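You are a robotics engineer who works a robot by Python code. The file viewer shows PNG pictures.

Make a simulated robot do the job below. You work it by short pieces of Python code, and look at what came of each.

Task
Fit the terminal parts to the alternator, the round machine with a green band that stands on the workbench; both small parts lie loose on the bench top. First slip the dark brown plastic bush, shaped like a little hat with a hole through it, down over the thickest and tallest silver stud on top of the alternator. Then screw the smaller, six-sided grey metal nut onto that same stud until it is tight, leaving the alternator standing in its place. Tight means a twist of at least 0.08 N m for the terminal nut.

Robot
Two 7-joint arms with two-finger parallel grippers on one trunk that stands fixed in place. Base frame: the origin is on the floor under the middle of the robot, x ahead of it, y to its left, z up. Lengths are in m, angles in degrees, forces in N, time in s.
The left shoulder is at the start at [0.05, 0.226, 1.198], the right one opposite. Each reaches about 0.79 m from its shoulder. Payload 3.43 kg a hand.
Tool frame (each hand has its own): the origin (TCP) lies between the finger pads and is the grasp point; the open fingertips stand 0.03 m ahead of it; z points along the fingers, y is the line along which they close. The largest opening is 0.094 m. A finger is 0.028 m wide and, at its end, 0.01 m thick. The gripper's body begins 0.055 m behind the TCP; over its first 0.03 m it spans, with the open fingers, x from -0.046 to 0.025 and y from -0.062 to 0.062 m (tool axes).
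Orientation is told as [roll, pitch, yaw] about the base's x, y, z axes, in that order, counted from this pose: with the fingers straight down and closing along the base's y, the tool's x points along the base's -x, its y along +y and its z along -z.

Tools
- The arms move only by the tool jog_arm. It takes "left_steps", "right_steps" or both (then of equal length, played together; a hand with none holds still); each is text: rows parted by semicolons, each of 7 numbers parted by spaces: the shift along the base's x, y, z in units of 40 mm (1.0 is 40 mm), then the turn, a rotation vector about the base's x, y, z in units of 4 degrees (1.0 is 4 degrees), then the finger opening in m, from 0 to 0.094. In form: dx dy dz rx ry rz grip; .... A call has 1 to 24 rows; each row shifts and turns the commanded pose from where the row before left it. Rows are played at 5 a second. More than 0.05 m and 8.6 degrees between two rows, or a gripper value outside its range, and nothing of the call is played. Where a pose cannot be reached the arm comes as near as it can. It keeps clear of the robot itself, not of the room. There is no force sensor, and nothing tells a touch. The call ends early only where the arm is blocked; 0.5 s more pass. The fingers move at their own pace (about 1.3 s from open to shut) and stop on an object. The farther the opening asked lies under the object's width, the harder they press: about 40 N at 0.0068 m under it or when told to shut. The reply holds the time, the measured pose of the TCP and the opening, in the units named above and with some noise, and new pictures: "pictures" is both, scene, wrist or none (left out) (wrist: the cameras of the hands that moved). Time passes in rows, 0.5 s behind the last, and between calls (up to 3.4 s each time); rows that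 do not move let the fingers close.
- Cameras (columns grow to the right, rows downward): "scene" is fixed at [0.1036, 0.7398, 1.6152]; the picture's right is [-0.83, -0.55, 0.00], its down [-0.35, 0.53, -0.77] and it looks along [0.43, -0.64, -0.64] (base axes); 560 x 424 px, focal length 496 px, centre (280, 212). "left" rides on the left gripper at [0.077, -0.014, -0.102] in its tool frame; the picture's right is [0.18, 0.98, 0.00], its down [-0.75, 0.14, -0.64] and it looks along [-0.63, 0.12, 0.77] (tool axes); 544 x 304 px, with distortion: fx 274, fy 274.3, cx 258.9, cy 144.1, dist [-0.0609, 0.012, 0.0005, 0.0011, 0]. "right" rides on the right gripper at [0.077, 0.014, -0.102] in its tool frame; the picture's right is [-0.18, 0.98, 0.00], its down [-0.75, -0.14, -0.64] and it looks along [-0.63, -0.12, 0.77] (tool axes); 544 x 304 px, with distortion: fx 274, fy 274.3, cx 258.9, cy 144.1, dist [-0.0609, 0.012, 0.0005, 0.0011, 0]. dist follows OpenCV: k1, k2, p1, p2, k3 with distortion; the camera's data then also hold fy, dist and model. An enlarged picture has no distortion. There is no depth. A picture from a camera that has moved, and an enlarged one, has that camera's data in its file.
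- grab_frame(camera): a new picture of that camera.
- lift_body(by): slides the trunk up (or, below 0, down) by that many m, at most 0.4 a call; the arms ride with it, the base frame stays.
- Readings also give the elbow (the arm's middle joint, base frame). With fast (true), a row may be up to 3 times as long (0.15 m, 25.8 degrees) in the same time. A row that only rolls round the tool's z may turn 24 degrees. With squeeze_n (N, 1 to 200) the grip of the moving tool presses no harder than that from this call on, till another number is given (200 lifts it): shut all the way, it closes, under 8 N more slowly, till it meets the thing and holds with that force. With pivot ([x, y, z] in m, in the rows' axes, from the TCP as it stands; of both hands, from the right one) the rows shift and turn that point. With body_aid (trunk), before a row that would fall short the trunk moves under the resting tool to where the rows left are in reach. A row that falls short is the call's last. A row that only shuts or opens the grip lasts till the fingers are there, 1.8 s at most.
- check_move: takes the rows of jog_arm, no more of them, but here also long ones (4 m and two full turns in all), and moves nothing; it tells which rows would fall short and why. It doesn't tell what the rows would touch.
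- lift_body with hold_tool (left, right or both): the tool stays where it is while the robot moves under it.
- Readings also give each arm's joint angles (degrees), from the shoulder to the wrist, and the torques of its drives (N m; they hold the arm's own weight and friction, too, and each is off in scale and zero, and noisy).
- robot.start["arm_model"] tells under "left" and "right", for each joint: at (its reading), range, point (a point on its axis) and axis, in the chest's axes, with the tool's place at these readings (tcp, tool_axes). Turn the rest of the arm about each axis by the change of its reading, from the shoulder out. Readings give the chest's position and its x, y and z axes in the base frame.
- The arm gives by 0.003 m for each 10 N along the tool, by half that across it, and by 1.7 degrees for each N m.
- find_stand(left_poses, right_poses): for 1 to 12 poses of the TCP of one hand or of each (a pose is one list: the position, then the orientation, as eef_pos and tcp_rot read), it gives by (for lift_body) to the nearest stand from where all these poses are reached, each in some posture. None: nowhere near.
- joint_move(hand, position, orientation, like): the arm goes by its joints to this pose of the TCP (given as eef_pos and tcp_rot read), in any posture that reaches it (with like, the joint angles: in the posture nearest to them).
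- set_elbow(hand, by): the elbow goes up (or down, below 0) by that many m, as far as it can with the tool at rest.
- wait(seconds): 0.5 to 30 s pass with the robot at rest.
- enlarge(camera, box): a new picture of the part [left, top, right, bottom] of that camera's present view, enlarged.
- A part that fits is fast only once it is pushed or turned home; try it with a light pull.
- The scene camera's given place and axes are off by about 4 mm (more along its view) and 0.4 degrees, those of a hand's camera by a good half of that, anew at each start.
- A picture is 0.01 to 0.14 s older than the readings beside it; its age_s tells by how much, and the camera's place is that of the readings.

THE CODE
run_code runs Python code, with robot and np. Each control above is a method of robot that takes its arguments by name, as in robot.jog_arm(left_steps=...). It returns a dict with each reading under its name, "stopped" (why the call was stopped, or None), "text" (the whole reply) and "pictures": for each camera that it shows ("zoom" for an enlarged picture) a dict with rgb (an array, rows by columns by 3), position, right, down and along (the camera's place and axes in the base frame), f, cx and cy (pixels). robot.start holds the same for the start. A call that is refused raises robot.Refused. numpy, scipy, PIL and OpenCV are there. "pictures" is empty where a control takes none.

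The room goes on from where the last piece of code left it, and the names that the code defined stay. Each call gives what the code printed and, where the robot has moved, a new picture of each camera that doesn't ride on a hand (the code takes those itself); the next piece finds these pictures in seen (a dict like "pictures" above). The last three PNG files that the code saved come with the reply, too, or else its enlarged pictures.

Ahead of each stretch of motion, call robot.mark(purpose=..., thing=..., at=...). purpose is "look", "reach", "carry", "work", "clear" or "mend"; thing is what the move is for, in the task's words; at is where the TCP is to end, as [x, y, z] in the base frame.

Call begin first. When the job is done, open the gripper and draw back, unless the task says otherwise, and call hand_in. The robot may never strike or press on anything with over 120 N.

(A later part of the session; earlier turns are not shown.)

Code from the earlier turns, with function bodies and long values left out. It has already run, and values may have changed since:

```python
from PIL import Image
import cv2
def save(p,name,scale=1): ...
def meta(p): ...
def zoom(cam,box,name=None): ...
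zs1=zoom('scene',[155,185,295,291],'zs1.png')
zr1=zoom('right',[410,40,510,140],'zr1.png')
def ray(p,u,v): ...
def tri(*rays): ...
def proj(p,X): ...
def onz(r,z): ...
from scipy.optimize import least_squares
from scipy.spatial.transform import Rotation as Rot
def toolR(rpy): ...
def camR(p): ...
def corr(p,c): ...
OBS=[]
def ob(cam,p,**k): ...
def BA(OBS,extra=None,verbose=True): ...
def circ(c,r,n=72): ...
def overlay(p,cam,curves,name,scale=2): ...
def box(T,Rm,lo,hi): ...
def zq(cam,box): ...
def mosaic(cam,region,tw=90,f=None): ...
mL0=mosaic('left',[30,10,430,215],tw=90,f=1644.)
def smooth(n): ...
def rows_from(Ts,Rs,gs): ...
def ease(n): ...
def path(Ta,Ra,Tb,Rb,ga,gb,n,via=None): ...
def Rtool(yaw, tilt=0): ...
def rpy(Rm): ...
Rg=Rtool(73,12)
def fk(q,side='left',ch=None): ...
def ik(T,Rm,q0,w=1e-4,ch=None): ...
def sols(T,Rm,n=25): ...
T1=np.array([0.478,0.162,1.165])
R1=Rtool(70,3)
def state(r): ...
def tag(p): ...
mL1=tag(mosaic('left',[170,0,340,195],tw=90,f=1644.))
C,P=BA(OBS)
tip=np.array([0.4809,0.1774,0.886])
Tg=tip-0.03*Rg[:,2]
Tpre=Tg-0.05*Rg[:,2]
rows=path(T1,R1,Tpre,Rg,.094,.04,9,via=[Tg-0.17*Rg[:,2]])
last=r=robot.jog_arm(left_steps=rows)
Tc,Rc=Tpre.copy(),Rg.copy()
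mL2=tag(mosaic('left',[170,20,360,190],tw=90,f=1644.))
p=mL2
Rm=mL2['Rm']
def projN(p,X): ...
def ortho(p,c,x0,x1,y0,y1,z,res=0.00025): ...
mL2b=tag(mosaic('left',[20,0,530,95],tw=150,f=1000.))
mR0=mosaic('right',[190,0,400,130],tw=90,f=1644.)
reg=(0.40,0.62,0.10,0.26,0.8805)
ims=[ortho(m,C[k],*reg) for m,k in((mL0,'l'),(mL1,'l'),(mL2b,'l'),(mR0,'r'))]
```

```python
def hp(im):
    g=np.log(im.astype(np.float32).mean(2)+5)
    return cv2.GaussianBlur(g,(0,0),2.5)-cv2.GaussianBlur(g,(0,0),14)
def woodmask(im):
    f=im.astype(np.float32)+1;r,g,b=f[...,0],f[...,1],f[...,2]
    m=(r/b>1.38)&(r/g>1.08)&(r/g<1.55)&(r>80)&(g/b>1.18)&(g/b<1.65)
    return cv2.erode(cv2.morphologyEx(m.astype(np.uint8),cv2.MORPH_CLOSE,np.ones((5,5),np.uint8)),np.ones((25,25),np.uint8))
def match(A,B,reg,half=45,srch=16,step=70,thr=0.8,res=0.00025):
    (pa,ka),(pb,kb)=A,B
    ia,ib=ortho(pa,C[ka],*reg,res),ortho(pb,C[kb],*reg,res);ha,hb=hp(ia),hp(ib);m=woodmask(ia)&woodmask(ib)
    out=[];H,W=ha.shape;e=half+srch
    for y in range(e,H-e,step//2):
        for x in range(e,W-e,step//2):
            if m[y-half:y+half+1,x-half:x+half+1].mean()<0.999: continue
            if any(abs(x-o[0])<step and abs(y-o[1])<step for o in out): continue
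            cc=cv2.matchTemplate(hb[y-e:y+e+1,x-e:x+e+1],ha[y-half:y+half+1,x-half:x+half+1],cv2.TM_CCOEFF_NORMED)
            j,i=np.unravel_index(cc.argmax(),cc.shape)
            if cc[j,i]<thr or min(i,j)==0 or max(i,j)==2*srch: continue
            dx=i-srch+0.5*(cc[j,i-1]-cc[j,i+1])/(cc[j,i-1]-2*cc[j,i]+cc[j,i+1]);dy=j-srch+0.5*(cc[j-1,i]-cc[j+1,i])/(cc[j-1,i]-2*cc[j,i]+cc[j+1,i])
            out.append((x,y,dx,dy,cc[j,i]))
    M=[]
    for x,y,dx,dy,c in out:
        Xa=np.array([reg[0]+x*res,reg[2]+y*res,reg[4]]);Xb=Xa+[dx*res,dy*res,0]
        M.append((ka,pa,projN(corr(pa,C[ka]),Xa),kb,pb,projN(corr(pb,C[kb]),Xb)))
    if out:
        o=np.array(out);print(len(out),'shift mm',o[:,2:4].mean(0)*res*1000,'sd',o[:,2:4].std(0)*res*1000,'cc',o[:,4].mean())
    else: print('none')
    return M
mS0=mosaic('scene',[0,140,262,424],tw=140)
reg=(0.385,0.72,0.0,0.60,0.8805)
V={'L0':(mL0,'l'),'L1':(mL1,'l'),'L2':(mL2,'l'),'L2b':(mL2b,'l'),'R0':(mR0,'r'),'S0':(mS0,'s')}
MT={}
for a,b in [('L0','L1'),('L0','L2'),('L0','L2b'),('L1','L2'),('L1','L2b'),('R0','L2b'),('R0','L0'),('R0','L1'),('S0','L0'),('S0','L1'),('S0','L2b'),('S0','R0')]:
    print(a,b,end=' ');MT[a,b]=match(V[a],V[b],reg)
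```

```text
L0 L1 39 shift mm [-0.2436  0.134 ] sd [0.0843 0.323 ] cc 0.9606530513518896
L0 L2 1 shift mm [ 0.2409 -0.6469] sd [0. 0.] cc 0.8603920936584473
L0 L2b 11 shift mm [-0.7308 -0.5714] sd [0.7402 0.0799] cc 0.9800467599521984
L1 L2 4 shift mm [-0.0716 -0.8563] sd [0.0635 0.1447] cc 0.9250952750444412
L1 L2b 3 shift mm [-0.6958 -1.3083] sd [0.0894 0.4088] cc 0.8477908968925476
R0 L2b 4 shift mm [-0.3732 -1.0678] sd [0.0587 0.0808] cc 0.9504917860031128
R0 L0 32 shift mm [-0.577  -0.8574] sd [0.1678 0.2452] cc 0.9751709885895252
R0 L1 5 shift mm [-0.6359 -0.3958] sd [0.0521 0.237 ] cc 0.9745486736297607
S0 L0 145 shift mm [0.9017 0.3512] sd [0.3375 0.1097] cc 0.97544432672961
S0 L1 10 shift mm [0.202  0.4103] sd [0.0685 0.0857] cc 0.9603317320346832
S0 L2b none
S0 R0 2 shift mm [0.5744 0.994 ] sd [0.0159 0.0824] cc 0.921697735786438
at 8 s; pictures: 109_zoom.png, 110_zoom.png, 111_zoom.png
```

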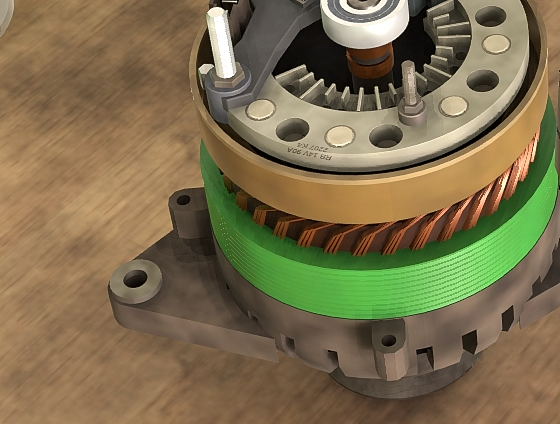

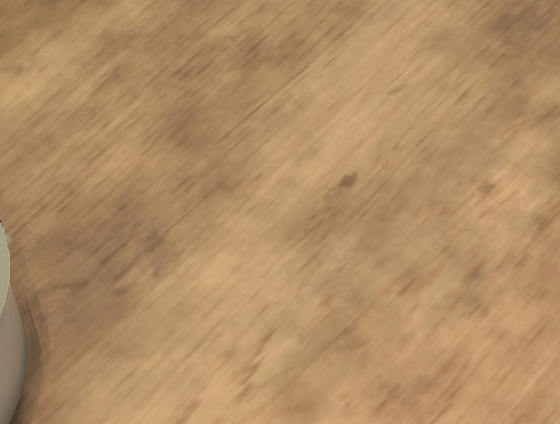

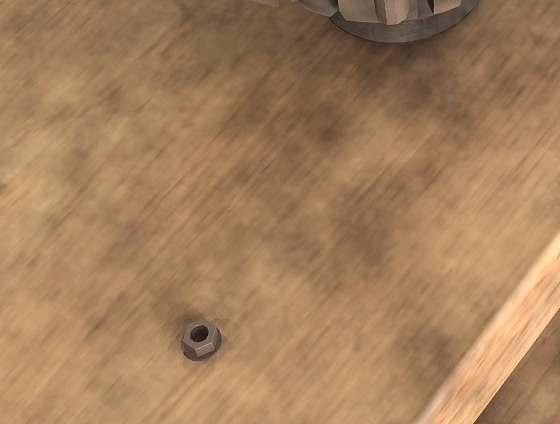

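```python
ob('l',mL2,bush=(526,273.5))
def BA2(verbose=True,pick=0.8):
    names=sorted({o[2] for o in OBS});idx={n:i for i,n in enumerate(names)}
    X0=np.array([P[n] if n in P else tri(*[ray(o[1],o[3],o[4]) for o in OBS if o[2]==n])[0] for n in names])
    sig={'s':np.array([.004,.004,.006]+[np.radians(.3)]*3),'l':np.array([.0015,.0015,.002]+[np.radians(.2)]*3),'r':np.array([.0015,.0015,.002]+[np.radians(.2)]*3)}
    pics={}
    for o in OBS: pics[id(o[1])]=(o[0],o[1])
    G={}
    for k,M in MT.items():
        if M:
            pics[id(M[0][1])]=(M[0][0],M[0][1]);pics[id(M[0][4])]=(M[0][3],M[0][4])
            G[k]=(id(M[0][1]),id(M[0][4]),np.array([m[2] for m in M]),np.array([m[5] for m in M]))
    base={i:(k,np.array(p['position'],float),camR(p),p['f'],np.array([p['cx'],p['cy']])) for i,(k,p) in pics.items()}
    # one small pose nuisance per distinct camera place
    keys={i:(b[0],)+tuple(np.round(b[1],4)) for i,b in base.items()}
    uk=sorted({k for k in keys.values() if k[0]!='s'});ui={k:j for j,k in enumerate(uk)}
    nu=np.array([.00006]*3+[np.radians(.01)]*3)
    def unpack(x): return {'s':x[:6],'l':x[6:12],'r':x[12:18]},x[18],x[19:19+6*len(uk)].reshape(-1,6),x[19+6*len(uk):].reshape(-1,3)
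    def f(x,rep=False):
        Cc,zt,N,X=unpack(x);res=[];cams={}
        for i,(k,o,M,ff,cc) in base.items():
            c=Cc[k]+(N[ui[keys[i]]] if k!='s' else 0)
            cams[i]=(o+M@c[:3],M@cv2.Rodrigues(c[3:].copy())[0],ff,cc)
        for cam,p,n,u,v in OBS:
            o,M,ff,cc=cams[id(p)];q=(X[idx[n]]-o)@M;res.append((cc+ff*q[:2]/q[2]-[u,v])/pick)
        def gr(i,uv):
            o,M,ff,cc=cams[i];w=np.c_[(uv-cc)/ff,np.ones(len(uv))]@M.T;return (o+w*((zt-o[2])/w[:,2])[:,None])[:,:2]
        for k,(ia,ib,ua,ub) in G.items():
            d=gr(ia,ua)-gr(ib,ub);res.append(d.ravel()/(0.0001*max(1,np.sqrt(len(d)/15))))
            if rep: print(k,len(d),d.mean(0)*1000,d.std(0)*1000)
        for k in Cc: res.append(Cc[k]/sig[k])
        res.append((N/nu).ravel())
        if rep: print('nuis',np.c_[N[:,:3]*1000,np.degrees(N[:,3:])])
        return np.concatenate(res)
    s=least_squares(f,np.r_[C['s'],C['l'],C['r'],0.8805,np.zeros(6*len(uk)),X0.ravel()],x_scale=0.001,loss='soft_l1',f_scale=2)
    Cc,zt,N,X=unpack(s.x);Pp={n:X[idx[n]] for n in names}
    sd=np.sqrt(np.diag(np.linalg.inv(s.jac.T@s.jac)))
    if verbose:
        f(s.x,True)
        for j,k in enumerate('slr'): print(k,Cc[k][:3]*1000,np.degrees(Cc[k][3:]),'sd',sd[6*j:6*j+3]*1000)
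        print('table',zt,sd[18])
        for n in names: print(n,Pp[n],[(o[0],np.round(proj(corr(o[1],Cc[o[0]]),Pp[n])-o[3:5],1).tolist()) for o in OBS if o[2]==n])
    return Cc,Pp,zt
C,P,ZT=BA2()
for m in (mL0,mL1,mL2):
    q=corr(m,C['l']);print(m['Rm'].T@(q['position']-m['T']),(m['Rm'].T@camR(q))[:,2])
def crop(p,c,h,s):
    x,y=int(c[0])-h,int(c[1])-h
    im=cv2.resize(np.asarray(p['rgb'])[y:y+2*h,x:x+2*h].astype(np.uint8),None,fx=s,fy=s,interpolation=cv2.INTER_CUBIC)
    return im,(x,y)
ims=[crop(mL0,(910,340),50,4),crop(mL0,(2000,540),50,4),crop(mL0,(1895,765),50,4),crop(mL2,(315,310),50,4),crop(mL2,(810,400),50,4),crop(mL2,(730,640),50,4)]
print([i[1] for i in ims])
Image.fromarray(np.vstack([np.hstack([i[0] for i in ims[:3]]),np.hstack([i[0] for i in ims[3:]])])).save('a.png')
```

```text
('L0', 'L1') 39 [ 0.0177 -0.0271] [0.0998 0.3057]
('L0', 'L2') 1 [-0.198  -0.0228] [0. 0.]
('L0', 'L2b') 11 [-0.0228 -0.0122] [0.0388 0.0351]
('L1', 'L2') 4 [ 0.0074 -0.0853] [0.022  0.1273]
('L1', 'L2b') 3 [0.1436 0.4996] [0.0218 0.3946]
('R0', 'L2b') 4 [-0.0291 -0.0423] [0.0331 0.0501]
('R0', 'L0') 32 [-0.0111  0.0004] [0.0668 0.0756]
('R0', 'L1') 5 [0.0781 0.0124] [0.0356 0.2242]
('S0', 'L0') 145 [-0.0102 -0.0143] [0.0367 0.094 ]
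('S0', 'L1') 10 [-0.0093  0.0165] [0.0429 0.0634]
('S0', 'R0') 2 [0.0158 0.0533] [0.0157 0.0578]
nuis [[ 0.0063  0.0151 -0.0259 -0.0043  0.0011  0.0037]
 [ 0.0464  0.0133 -0.0458 -0.0005  0.0069 -0.005 ]
 [-0.0538 -0.0275  0.0803  0.0052 -0.0085  0.0007]
 [ 0.0071  0.0269  0.008  -0.0073  0.0011  0.0041]
 [-0.0093 -0.0245 -0.0086  0.0074 -0.0011 -0.0037]]
s [ 7.1325 -1.3137 -5.5946] [-0.005   0.0566  0.0994] sd [0.9005 0.7884 0.6539]
l [ 0.2828  0.9088 -1.5727] [ 0.1789 -0.0673 -0.2088] sd [0.5299 0.5009 0.6011]
r [-1.474   1.6104 -0.5914] [0.0411 0.0023 0.1628] sd [0.6809 0.817  0.7758]
table 0.8796911795129445 0.0007003893181578966
bearing [0.5179 0.2993 1.0886] [('r', [0.1, 0.6]), ('s', [0.2, 0.3])]
bush [0.4815 0.1763 0.8905] [('r', [0.7, 0.1]), ('l', [-1.4, -0.7]), ('s', [-0.9, 0.8]), ('l', [-1.3, -3.4]), ('l', [0.7, 1.0])]
dot1 [0.5266 0.3548 1.0664] [('r', [0.0, 0.4]), ('s', [0.0, 0.0])]
dot2 [0.4909 0.3494 1.0663] [('s', [0.5, 0.0]), ('r', [-0.3, 0.7]), ('l', [1.3, 0.2])]
dot3 [0.4645 0.3115 1.0665] [('s', [0.2, 0.8]), ('r', [0.2, 0.5]), ('l', [-0.7, 1.2]), ('l', [-0.5, -0.4])]
dot4 [0.472  0.2729 1.0664] [('s', [0.4, 0.2]), ('r', [0.1, 0.2]), ('l', [0.3, 1.1]), ('l', [-0.6, -0.5])]
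ear [0.4344 0.2444 0.9552] [('l', [0.2, 0.6]), ('s', [0.4, 0.2]), ('r', [-0.4, -0.1]), ('l', [-0.7, -0.0])]
lug [0.4514 0.2429 0.9793] [('l', [0.2, 0.9]), ('s', [0.9, 0.5]), ('r', [-0.2, 1.2]), ('l', [-0.6, -0.1])]
lug2 [0.4615 0.3654 0.9798] [('r', [0.0, 0.1]), ('l', [-0.9, 2.0]), ('s', [0.1, 0.5])]
nut [0.4679 0.4889 0.8866] [('s', [0.5, 0.5]), ('l', [0.0, 0.9]), ('r', [0.1, 0.9])]
spot [0.4914 0.1501 0.8794] [('r', [0.3, 1.4]), ('s', [0.6, 0.4])]
sstud [0.4748 0.3243 1.0937] [('s', [-0.6, -0.6]), ('r', [-0.1, -0.8])]
st3 [0.5001 0.2491 1.0935] [('l', [-0.6, -0.3]), ('s', [0.1, 0.1])]
st4 [0.5593 0.2479 1.0938] [('l', [-0.5, -0.3]), ('s', [0.1, 0.1])]
stud_base [0.5445 0.3535 1.0752] [('s', [0.1, 0.2]), ('r', [0.1, 0.7])]
stud_top [0.5445 0.3532 1.1078] [('s', [-0.0, -0.0]), ('r', [0.0, 0.3])]
[ 0.0791 -0.0147 -0.1034] [-0.6318  0.1163  0.7664]
[ 0.0768 -0.0113 -0.1043] [-0.6293  0.1178  0.7682]
[ 0.0776 -0.0111 -0.104 ] [-0.6277  0.1152  0.7699]
[(860, 290), (1950, 490), (1845, 715), (265, 260), (760, 350), (680, 590)]
at 8 s; pictures: a.png
```

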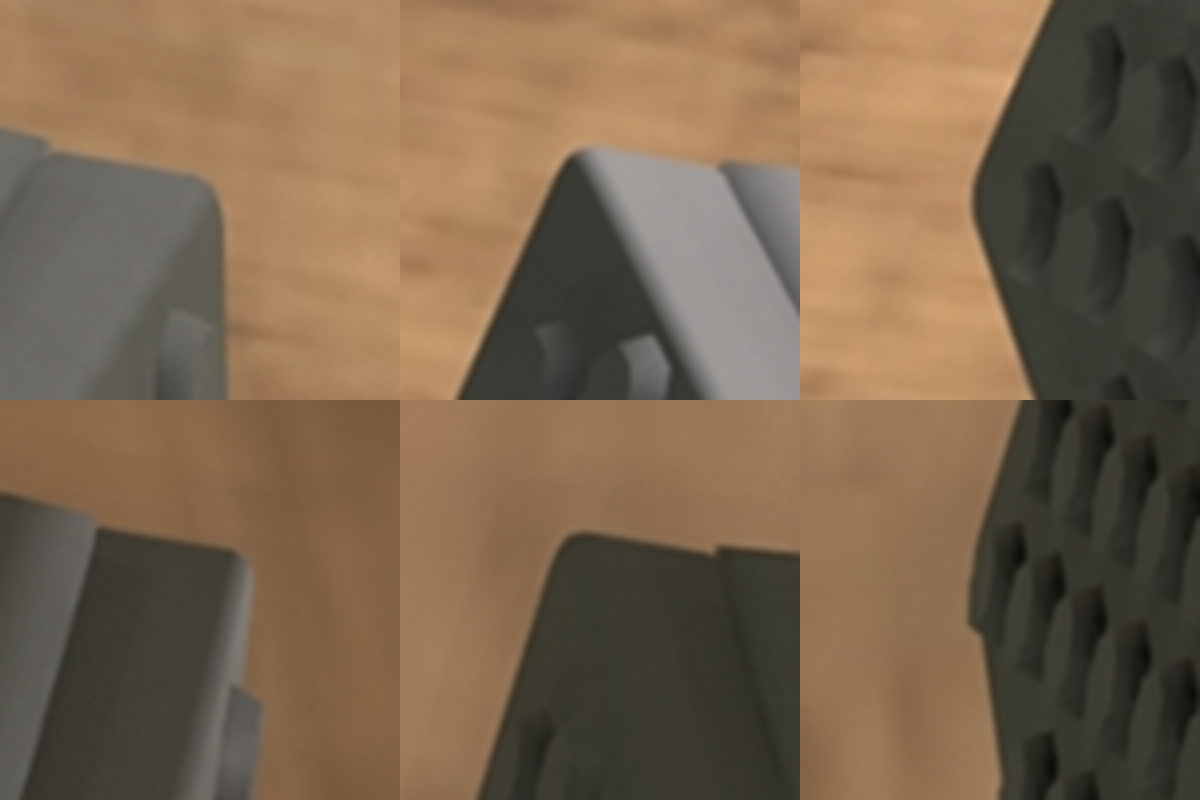

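```python
Mn=np.array([[0.1833,-0.7531,-0.6318],[0.9831,0.1408,0.1176],[0.0,-0.6426,0.7662]]);U,_,Vt=np.linalg.svd(Mn);Mn=U@Vt  # camera axes in tool frame (nominal)
FO=[(mL0,-1,'notch',872.5,327.5),(mL2,-1,'notch',289,291.75),(mL0,1,'notch',2030.25,531.5),(mL2,1,'notch',839,387.75),
    (mL0,-1,'cor',915.25,335),(mL2,-1,'cor',328.75,298.5),(mL0,1,'cor',1993.5,526),(mL2,1,'cor',801,382),(mL0,1,'far',1887,765),(mL2,1,'far',722,638),(mL0,-1,'far',650+543/2,250+735/2)]
mL0['width']=0.0942
def ff(x):
    o=x[:3];M=Mn@Rot.from_rotvec(x[3:6]).as_matrix();hw,a,an,dn=x[6:10];res=[]
    for p,s,n,u,v in FO:
        X={'notch':[hw,s*(p['width']/2+an),0.03+dn],'cor':[hw,s*(p['width']/2+a),0.03],'far':[-hw,s*(p['width']/2+a),0.03]}[n]
        q=(np.array(X)-o)@M;res+=list((np.array([p['cx'],p['cy']])+p['f']*q[:2]/q[2]-[u,v])/(2 if n=='far' else 0.7))
    return np.r_[res,(x[3:6]-C['l'][3:])/np.radians(0.1)]
s=least_squares(ff,np.r_[.077,-.014,-.102,0,0,0,.014,0,.004,0],x_scale=.001)
print(s.x[:3]*1000,np.degrees(s.x[3:6]),s.x[6:]*1000,np.round(s.fun,1),np.sqrt(np.diag(np.linalg.inv(s.jac.T@s.jac)))*1000)
CAM_O=s.x[:3];CAM_M=Mn@Rot.from_rotvec(C['l'][3:]).as_matrix()
def truetool(p):
    q=corr(p,C['l']);Rm=camR(q)@CAM_M.T;return q['position']-Rm@CAM_O,Rm
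for m in (mL0,mL1,mL2):
    t,Rm=truetool(m);print(t,rpy(Rm),'reading',m['T'],rpy(m['Rm']))
print('cmd',T1,Tc)
bx=onz(ray(corr(mL2,C['l']),526,273.5),0.8905);print(bx)
def sub(p,x,y,w,h):
    q=dict(p);x,y=int(x),int(y);q['rgb']=np.asarray(p['rgb'])[y:y+h,x:x+w];q['cx']=p['cx']-x;q['cy']=p['cy']-y;return q
c=lambda z,r:circ([bx[0],bx[1],z],r)
overlay(sub(mL2,390,90,280,280),'l',[c(.8905,.0042),c(.8905,.008),c(ZT,.0125),c(ZT+.003,.0125),c(ZT+.003,.0088)],'a.png',4)
```

```text
[  76.5066  -13.4233 -103.68  ] [ 0.1781 -0.0704 -0.152 ] [14.0021  0.8521  4.3397  0.0529] [ 0.4 -0.  -0.6 -0.7 -0.3  0.2 -0.3  0.8 -0.2  0.3  0.6  0.2  0.7 -0.6
  0.1 -0.1 -0.6  1.7 -0.2 -1.6 -0.1 -0.3 -0.  -0.   0.6] [0.2811 0.24   0.2443 1.7187 1.4678 0.6505 0.0743 0.063  0.068  0.0957]
[0.2603 0.3144 1.2779] [-0.0033 -0.0641  0.1256] reading [0.2626 0.3157 1.278 ] [-0.   0.1  0.1]
[0.4763 0.1614 1.1654] [ 0.057  -3.0892 70.1831] reading [0.4786 0.1609 1.1648] [ 0.  -3.1 70.1]
[0.4752 0.1615 0.9645] [  0.0689 -11.954   72.9685] reading [0.4778 0.1622 0.9647] [  0.1 -12.1  73. ]
cmd [0.478 0.162 1.165] [0.476  0.1615 0.9643]
[0.4816 0.1762 0.8905]
at 8 s; pictures: a.png
```

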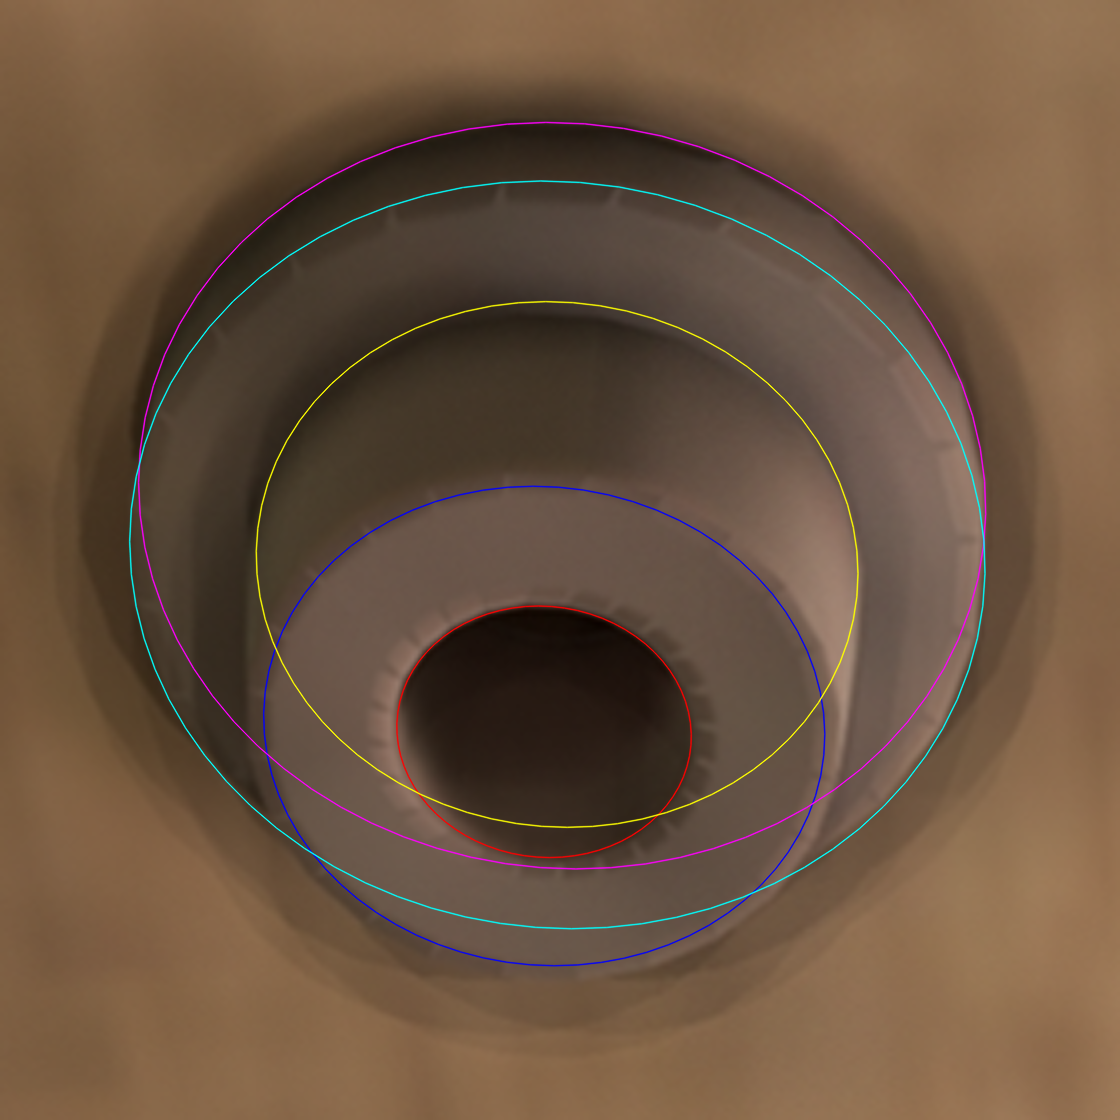

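```python
def now():
    p=robot.grab_frame(camera='left')['pictures']['left'];return truetool(p)
def go(Tb,Rb,g,n,via=None,**kw):
    global Tc,Rc,last
    rows=path(Tc,Rc,Tb,Rb,g,g,n,via=via)
    last=robot.jog_arm(left_steps=rows,**kw)
    Tc,Rc=np.array(Tb,float),Rb.copy()
    t,Rm=now()
    print('t',last['t'],'stopped',last['stopped'],'true',t,rpy(Rm),'cmd',Tc,rpy(Rc),'w',last['left_width'],'q',last['left_joint angles'],'tq',last['left_joint torques'],'chest',last['chest position'])
    return t,Rm
t,Rm=now();off=Tc-t;print(off)
Rg=Rtool(73,8);tip=np.array([bx[0],bx[1],0.8849]);Tg=tip-0.03*Rg[:,2]
robot.mark(purpose='reach',thing='dark brown plastic bush',at=[float(v) for v in Tg])
t,Rm=go(Tg+off,Rg,0.034,6)
print('tip',t+0.03*Rm[:,2],'bush in tool',Rm.T@(bx-t))
mL3=tag(mosaic('left',[200,60,330,160],tw=90,f=1644.));overlay(mL3,'l',[c(.8905,.0042),c(.8905,.008),c(ZT,.0125)],'a.png',1)
```

```text
[ 0.0008 -0.     -0.0003]
t 9.9 stopped None true [0.4795 0.1727 0.9154] [-0.1893 -8.1894 73.0485] cmd [0.4812 0.1721 0.9144] [-0. -8. 73.] w 0.0348 q [88.5, 34.5, -104.4, 93.5, -98.5, 80.3, -46.2] tq [9.29, -0.49, 7.9, 0.14, -0.2, 0.01, 0.06] chest [0.0004, 0.0003, 1.1922]
tip [0.4808 0.1767 0.8857] bush in tool [-0.0004 -0.0009  0.0252]
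at 10 s; pictures: scene, a.png
```

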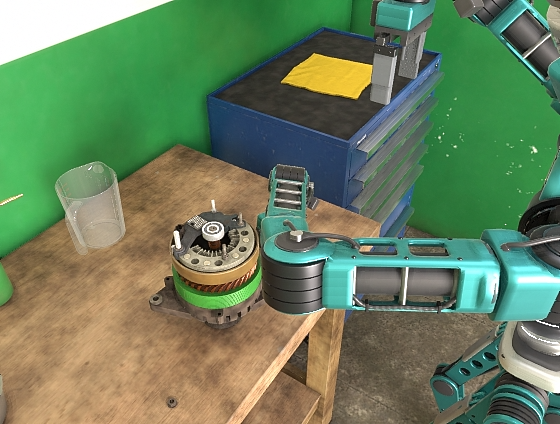

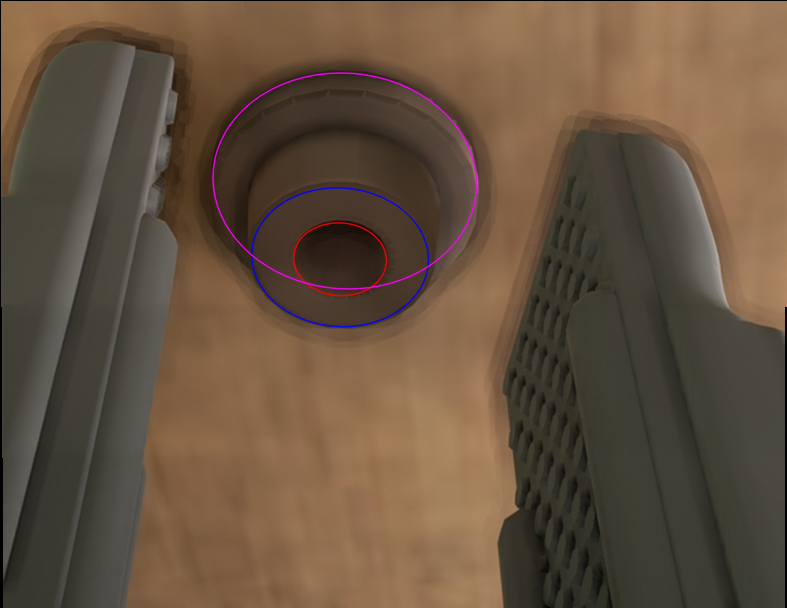

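```python
t,Rm=now();print(t+0.03*Rm[:,2],rpy(Rm))
def row(d=(0,0,0),rv=(0,0,0),g=0): return ' '.join('%.5f'%v for v in list(np.array(d)/0.04)+list(np.array(rv)/4))+' %.4f'%g
d=np.array([0.0005,-0.0002,-0.0005])
last=robot.jog_arm(left_steps=row(d,g=0.03)+';'+row(g=0.0),squeeze_n=25);Tc=Tc+d
print(last['text'])
t,Rm=now();print(t+0.03*Rm[:,2],rpy(Rm),'bush in tool',Rm.T@(bx-t))
mL4=tag(mosaic('left',[210,60,300,150],tw=90,f=1644.));overlay(mL4,'l',[c(.8905,.0042),c(.8905,.008),c(ZT,.0125)],'a.png',2)
```

```text
[0.4808 0.1767 0.8857] [-0.1893 -8.1894 73.0485]
t: 11.5
left_eef_pos: [0.4816, 0.1726, 0.9148]
left_tcp_rot: [0.0, -7.9, 73.0]
left_width: 0.0159
left_joint angles: [88.3, 34.3, -104.3, 92.9, -98.2, 80.2, -46.7]
left_joint torques: [9.93, 0.55, 7.94, 0.64, -0.09, 0.24, 0.05]
left_elbow: [0.3125, 0.3827, 1.1819]
right_eef_pos: [0.3418, 0.0564, 1.3107]
right_tcp_rot: [0.2, 0.0, 0.0]
right_width: 0.0941
right_joint angles: [123.4, -0.9, -70.7, 71.2, -61.2, 115.5, -95.4]
right_joint torques: [8.88, 5.83, 5.91, -2.99, 0.17, 0.01, 0.05]
right_elbow: [0.3018, -0.2021, 1.3667]
left joints allow a turn about the tool's z of: [120.0, -220.0]
trunk travel left (down, up): [-0.221, 0.046]
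chest position: [0.0003, 0.0003, 1.1922]
chest axes: [[1.0, 0.0, 0.0001], [0.0, 1.0, 0.0], [-0.0001, 0.0, 1.0]]
[0.4823 0.1757 0.8848] [-0.0077 -7.8919 72.911 ] bush in tool [-0.001   0.0008  0.0244]
at 12 s; pictures: scene, a.png
```

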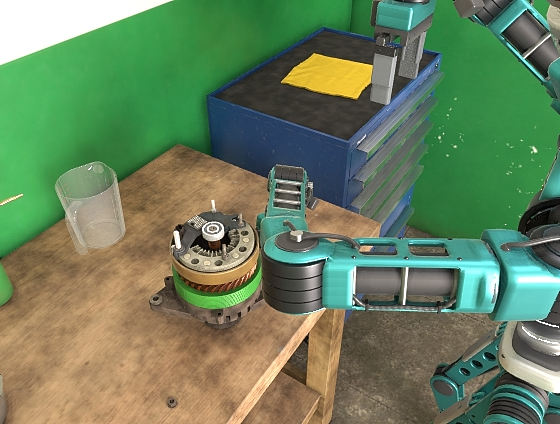

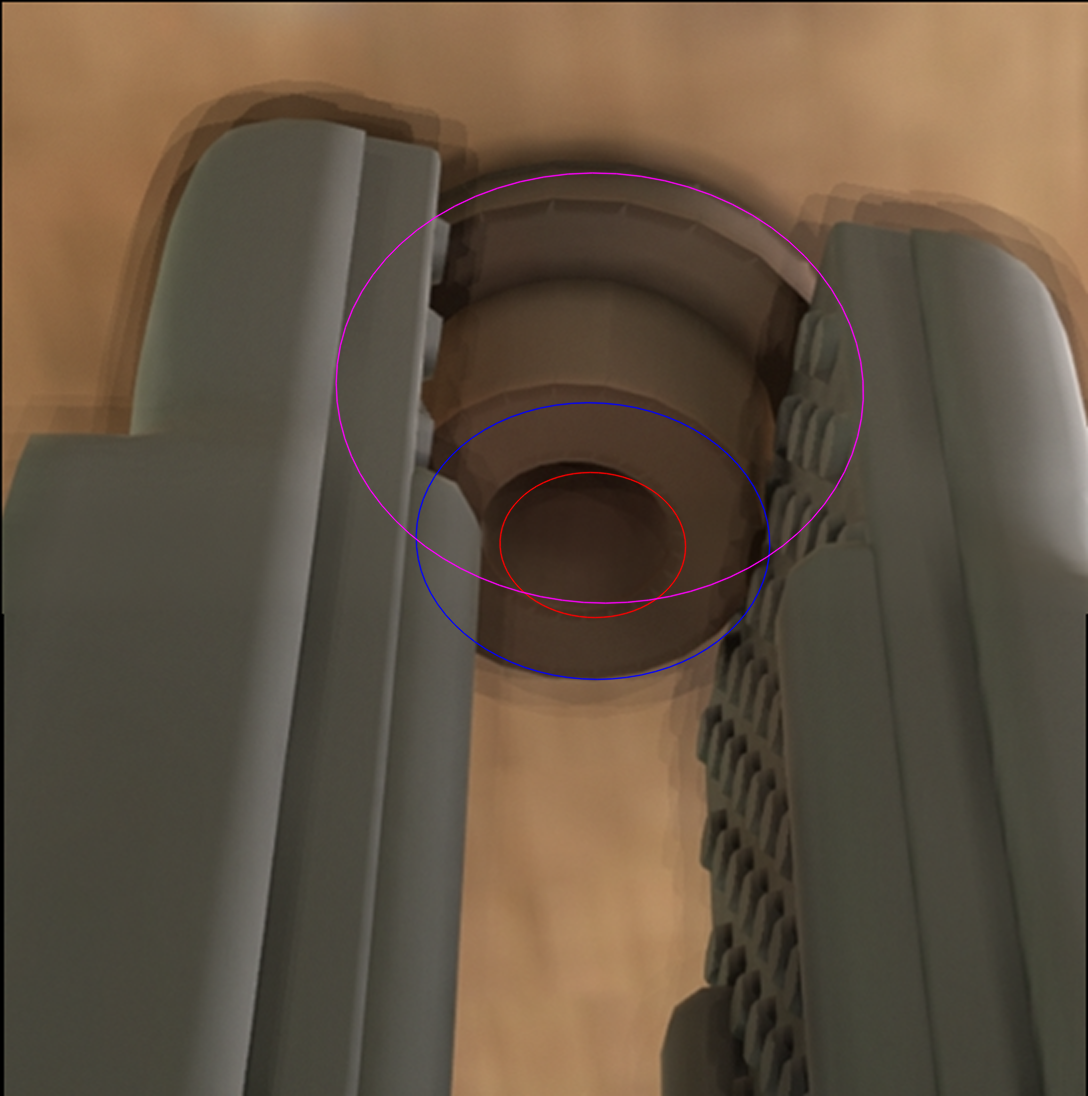

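```python
def pathpts(Ta,Ra,Tb,Rb,n,via=None,rv=None):
    s=ease(n);rv=Rot.from_matrix(Rb@Ra.T).as_rotvec() if rv is None else rv
    ctrl=[np.array(Ta,float)]+[np.array(v,float) for v in (via or [])]+[np.array(Tb,float)]
    def bez(u):
        q=list(ctrl)
        while len(q)>1: q=[(1-u)*q[i]+u*q[i+1] for i in range(len(q)-1)]
        return q[0]
    uu=np.linspace(0,1,400);pp=np.array([bez(u) for u in uu]);L=np.r_[0,np.cumsum(np.linalg.norm(np.diff(pp,axis=0),axis=1))]
    return [bez(np.interp(u*L[-1],L,uu)) for u in s],s
AC=P['bearing'][:2]
def clear(T,Rm):
    pts=[[x,y,z] for x in(-.014,0,.014) for y in(-.02,0,.02) for z in(.035,0,-.05)]+[[x,y,z] for x in(-.025,.025) for y in(-.062,-.03,0,.03,.062) for z in(-.055,-.09)]+[[-.046,y,z] for y in(-.03,0,.03) for z in(-.055,-.09,-.12)]+[[.1,y,-.1] for y in(-.04,0,.02)]
    W=T+np.array(pts)@Rm.T
    dr=np.linalg.norm(W[:,:2]-AC,axis=1)-0.078;dz=W[:,2]-1.095
    return np.min(np.where((dr>0)&(dz>0),np.hypot(dr,dz),np.maximum(dr,dz)))
ST=P['stud_top']
t,Rm=now()
btop=onz(ray(corr(mL4,C['l']),575/2,535/2),0.8905);B_t=Rm.T@(btop-t);B_ax=Rm.T@np.array([0,0,1.]);print(btop,B_t,B_ax)
R2=Rtool(135,8)
Th=np.array([ST[0],ST[1],ST[2]+0.025+0.0108])-R2@B_t
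print(Th,ik(Th,R2,np.array([105,45,-95,66,-82,105,-30.])))
Ts,s=pathpts(Tc,Rc,Th,R2,16,via=[Tc+[0,-0.005,0.22],Tc+[0,0.0,0.30],Th+[-0.02,-0.06,0.02]])
w=np.clip((s-0.3)/0.7,0,1)
Rs=[Rtool(73+62*u,8) for u in w]
for T_,R_ in zip(Ts,Rs): print(T_,np.round(rpy(R_)),round(clear(T_,R_),3))
rows=rows_from(Ts+[Ts[-1]]*2,Rs+[Rs[-1]]*2,[0]*(len(Ts)+2))
print(robot.check_move(left_steps=rows)['text'])
```

```text
[0.4823 0.1754 0.8905] [-0.0005 -0.0001  0.0243] [-0.1373 -0.0001 -0.9905]
[0.5472 0.3503 1.1676] (array([110.0973,  37.8759, -96.3998,  54.6941, -84.4645, 111.0688,
       -29.1192]), np.float64(1.6182243780801984e-05))
[0.4817 0.1719 0.9139] [-0. -8. 73.] 0.017
[0.4817 0.1717 0.9218] [-0. -8. 73.] 0.017
[0.4817 0.1714 0.9378] [-0. -8. 73.] 0.017
[0.4817 0.171  0.9618] [-0. -8. 73.] 0.017
[0.4818 0.1709 0.9938] [-0. -8. 73.] 0.018
[0.4822 0.1715 1.0258] [-0. -8. 73.] 0.017
[0.4829 0.1732 1.0577] [ 0. -8. 77.] 0.028
[0.4844 0.1769 1.0894] [ 0. -8. 84.] 0.029
[0.487  0.184  1.1204] [ 0. -8. 91.] 0.019
[0.4919 0.1971 1.1491] [ 0. -8. 98.] 0.022
[0.4998 0.2186 1.171 ] [  0.  -8. 104.] 0.04
[0.5101 0.2467 1.1817] [ -0.  -8. 111.] 0.05
[0.5211 0.2766 1.1833] [  0.  -8. 118.] 0.052
[0.5319 0.3065 1.1794] [  0.  -8. 125.] 0.048
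[0.5397 0.3285 1.1742] [ -0.  -8. 130.] 0.043
[0.5447 0.3431 1.17  ] [  0.  -8. 133.] 0.038
[0.5472 0.3503 1.1676] [  0.  -8. 135.] 0.036
every row is in reach
at 12 s; pictures: scene
```

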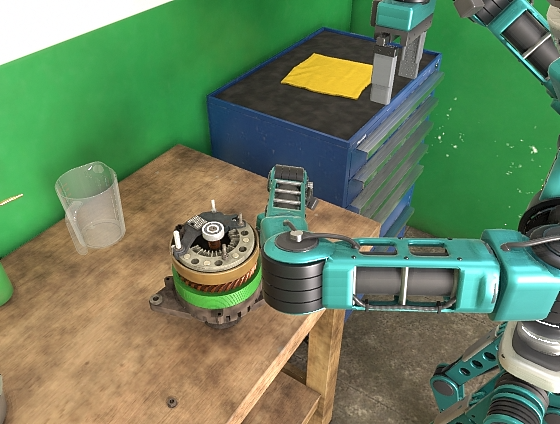

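```python
def report():
    t,Rm=now()
    print('t',last['t'],'stopped',last['stopped'],'true',t,rpy(Rm),'cmd',Tc,rpy(Rc),'w',last['left_width'],'\n  q',last['left_joint angles'],'tq',last['left_joint torques'],'chest',last['chest position'])
    return t,Rm
robot.mark(purpose='carry',thing='dark brown plastic bush',at=[float(v) for v in Th-[0,0,0.057]])
last=robot.jog_arm(left_steps=rows);Tc,Rc=Ts[-1].copy(),Rs[-1].copy()
t,Rm=report()
mL5=tag(mosaic('left',[210,60,300,190],tw=90,f=1644.))
def bushcurves(top,ax):
    ax=np.array(ax)/np.linalg.norm(ax);e1=np.cross(ax,[0,1,0]);e1/=np.linalg.norm(e1);e2=np.cross(ax,e1);a=np.linspace(0,2*np.pi,73)
    cc=lambda h,r:top-ax*h+r*(np.outer(np.cos(a),e1)+np.outer(np.sin(a),e2))
    return [cc(0,.0042),cc(0,.008),cc(.0108,.0125),cc(.0076,.0088)]
def studcurves(): return [circ(ST,.003),circ(ST-[0,0,.001],.004),circ(P['stud_base'],.004)]
overlay(mL5,'l',bushcurves(t+Rm@B_t,Rm@B_ax)+studcurves(),'a.png',2)
zs5=zq('scene',[135,175,228,268]);overlay(zs5,'s',bushcurves(t+Rm@B_t,Rm@B_ax)+studcurves(),'b.png',2)
zr5=zq('right',[440,95,544,190]);overlay(zr5,'r',bushcurves(t+Rm@B_t,Rm@B_ax)+studcurves(),'c.png',2)
print('bush top',t+Rm@B_t,'axis',Rm@B_ax)
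```

```text
t 15.5 stopped None true [0.546  0.3495 1.1669] [ -0.3352  -8.0303 135.1985] cmd [0.5472 0.3503 1.1676] [  0.  -8. 135.] w 0.0148 
  q [115.9, 36.6, -108.4, 54.3, -76.2, 107.0, -30.0] tq [10.41, -2.53, 6.09, -1.87, -0.09, 0.08, 0.0] chest [0.0007, -0.001, 1.1917]
bush top [0.5434 0.3525 1.1429] axis [-0.0023 -0.0057  1.    ]
at 15 s; pictures: scene, a.png, b.png, c.png
```

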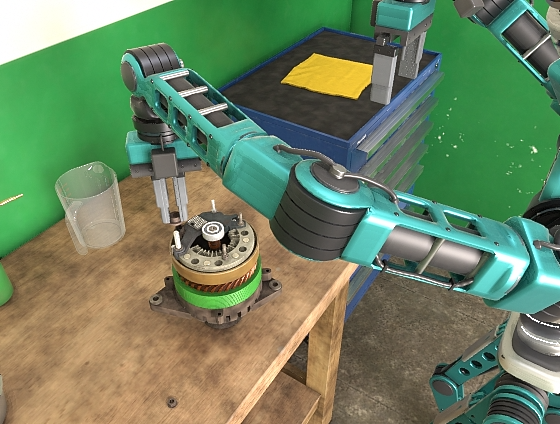

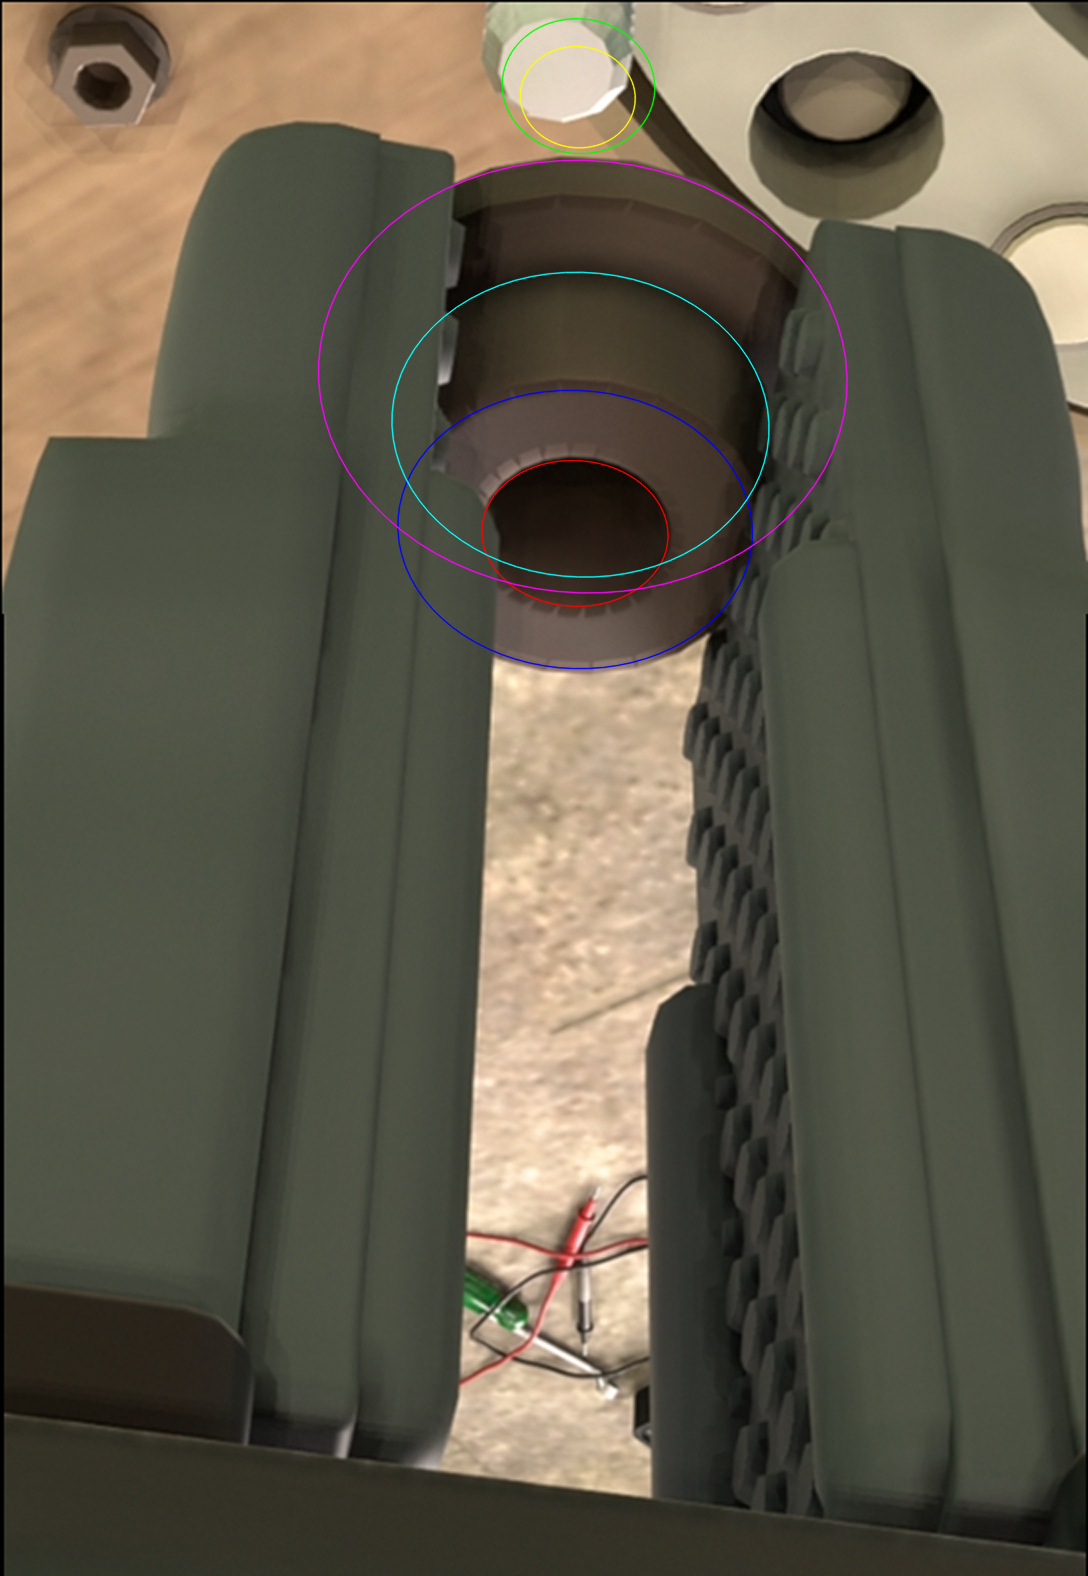

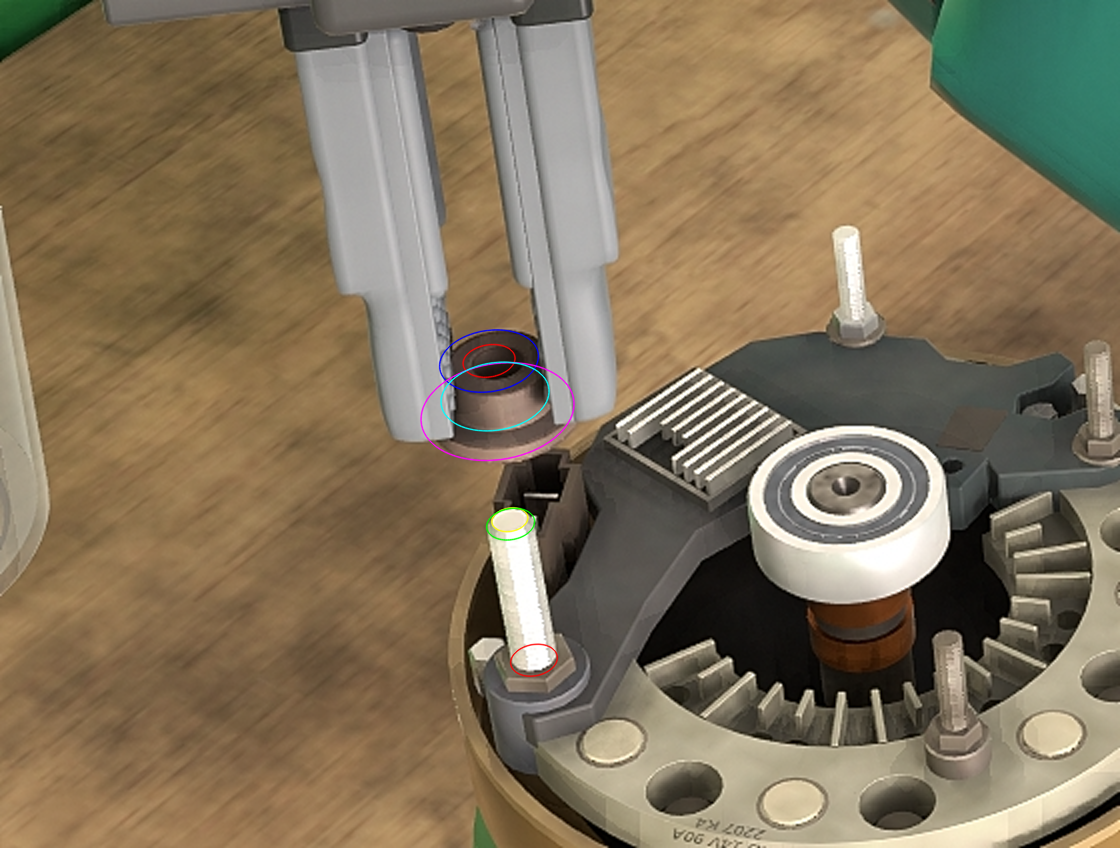

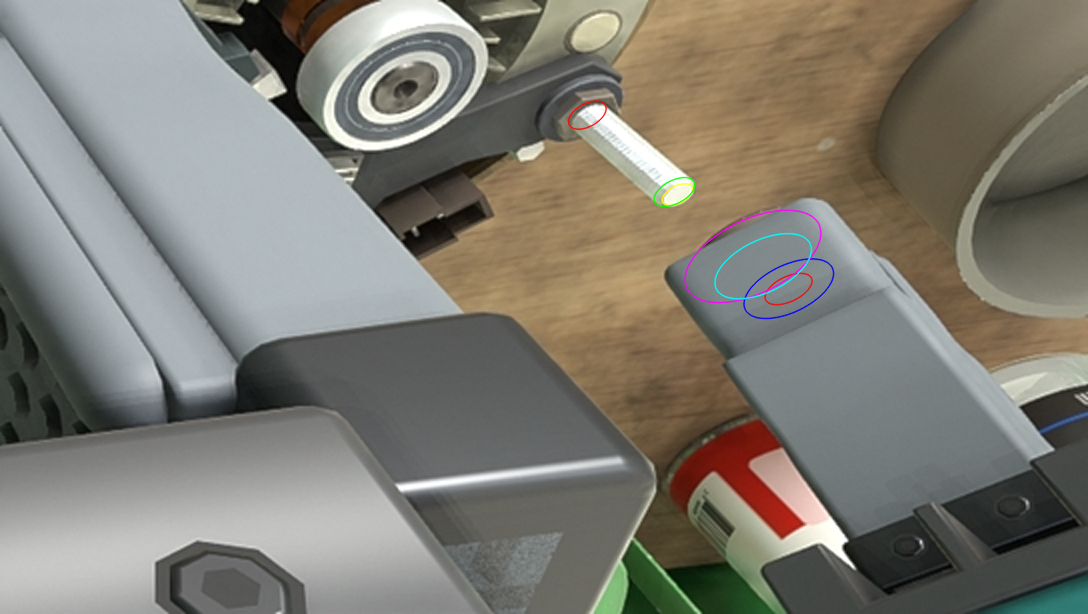

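```python
mL5b=tag(mosaic('left',[130,2,380,125],tw=90,f=1644.));save(mL5b,'a.png')
print(mL5b['cx'],mL5b['cy'],mL5['cx'],mL5['cy'])
for n in('stud_top','stud_base','nut','dot1','dot2','sstud'): print(n,proj(corr(mL5b,C['l']),P[n]))
```

```text
801.8388227049755 878.5036631203415 296.19818613427475 510.34146935297343
stud_top [794.5256 417.0839]
stud_base [803.121  266.1565]
nut [562.5636 417.9215]
dot1 [875.3224 348.9465]
dot2 [1044.4626  524.1216]
sstud [1293.1324  650.5604]
at 15 s; pictures: a.png
```

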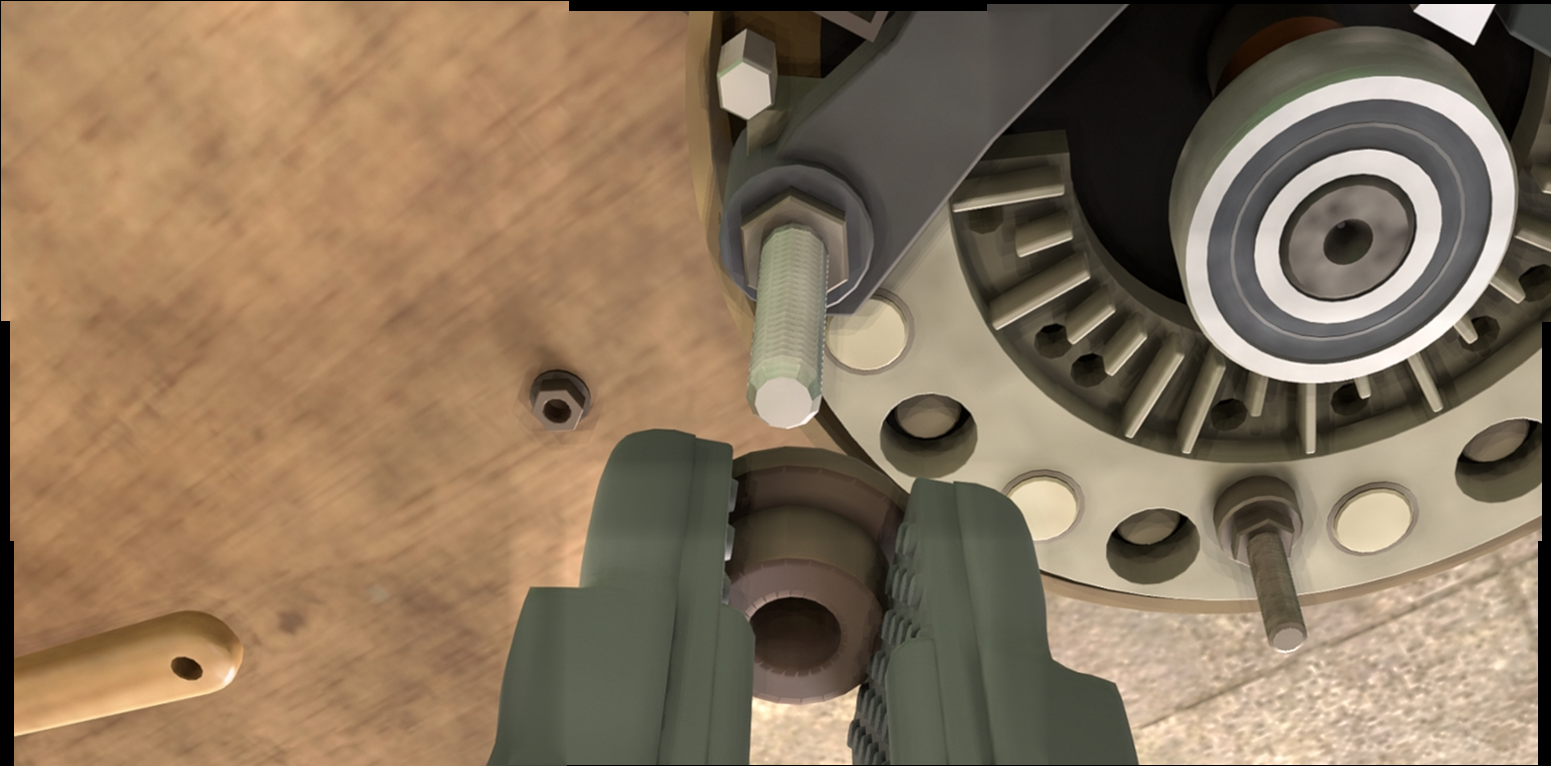

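```python
last=robot.wait(seconds=1.0);t,Rm=report()
mL5b=tag(mosaic('left',[130,2,380,125],tw=90,f=1644.));save(mL5b,'a.png')
print(mL5b['cx'],mL5b['cy'])
for n in('stud_top','stud_base','nut','dot1','dot2','dot3','sstud','bearing'): print(n,proj(corr(mL5b,C['l']),P[n]))
def warp_to(q,p):
    s=p['f']/q['f'];M=np.array([[s,0,(0.5-q['cx'])*s+p['cx']-0.5],[0,s,(0.5-q['cy'])*s+p['cy']-0.5]])
    return cv2.warpAffine(np.asarray(q['rgb']).astype(np.uint8),M,p['rgb'].shape[1::-1],flags=cv2.INTER_CUBIC)
def locate(im,tmpl_im,c,h=25,sr=8):
    x,y=c;a=tmpl_im[y-h:y+h,x-h:x+h].mean(2).astype(np.float32);b=im[y-h-sr:y+h+sr,x-h-sr:x+h+sr].mean(2).astype(np.float32)
    cc=cv2.matchTemplate(b,a,cv2.TM_CCOEFF_NORMED);j,i=np.unravel_index(cc.argmax(),cc.shape);i=min(max(i,1),2*sr-1);j=min(max(j,1),2*sr-1)
    return np.array([i-sr+0.5*(cc[j,i-1]-cc[j,i+1])/(cc[j,i-1]-2*cc[j,i]+cc[j,i+1]),j-sr+0.5*(cc[j-1,i]-cc[j+1,i])/(cc[j-1,i]-2*cc[j,i]+cc[j+1,i]),cc[j,i]])
for b in ([211,40,301,90],[180,25,270,75],[245,55,335,105],[180,55,270,105],[245,25,335,75],[170,20,350,121]):
    q=zq('left',b);print(b,q['f'],q['cx'],q['cy'],q['age_s'],locate(warp_to(q,mL5b),mL5b['rgb'],(786,403),h=32))
```

```text
t 16.5 stopped None true [0.5461 0.3496 1.1666] [ -0.3254  -8.0221 135.1438] cmd [0.5472 0.3503 1.1676] [  0.  -8. 135.] w 0.0148 
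  q [115.9, 36.6, -108.4, 54.3, -76.3, 107.0, -30.0] tq [10.45, -2.15, 6.06, -1.84, -0.1, 0.17, 0.01] chest [0.0007, -0.0008, 1.1917]
801.8388227049755 878.5036631203415
stud_top [795.5156 419.626 ]
stud_base [803.9519 268.3333]
nut [563.2465 419.3148]
dot1 [876.2323 350.9473]
dot2 [1045.5919  525.9218]
dot3 [1378.3031  536.1243]
sstud [1294.6316  652.4074]
bearing [1354.5897  263.2065]
[211, 40, 301, 90] 1638.0 289.7 629.7 0.043 [0.0177 0.0902 0.9968]
[180, 25, 270, 75] 1627.2 477.3 718.9 0.043 [-0.0544  0.0072  0.9974]
[245, 55, 335, 105] 1641.2 83.7 540.1 0.043 [0.2821 0.3934 0.9896]
[180, 55, 270, 105] 1638.0 477.5 539.7 0.043 [0.1369 0.2519 0.9949]
[245, 25, 335, 75] 1631.5 84.3 719.8 0.043 [0.1292 0.1104 0.9959]
[170, 20, 350, 121] 812.2 269.1 375.2 0.043 [0.246  0.7239 0.9229]
at 16 s; pictures: scene, a.png
```

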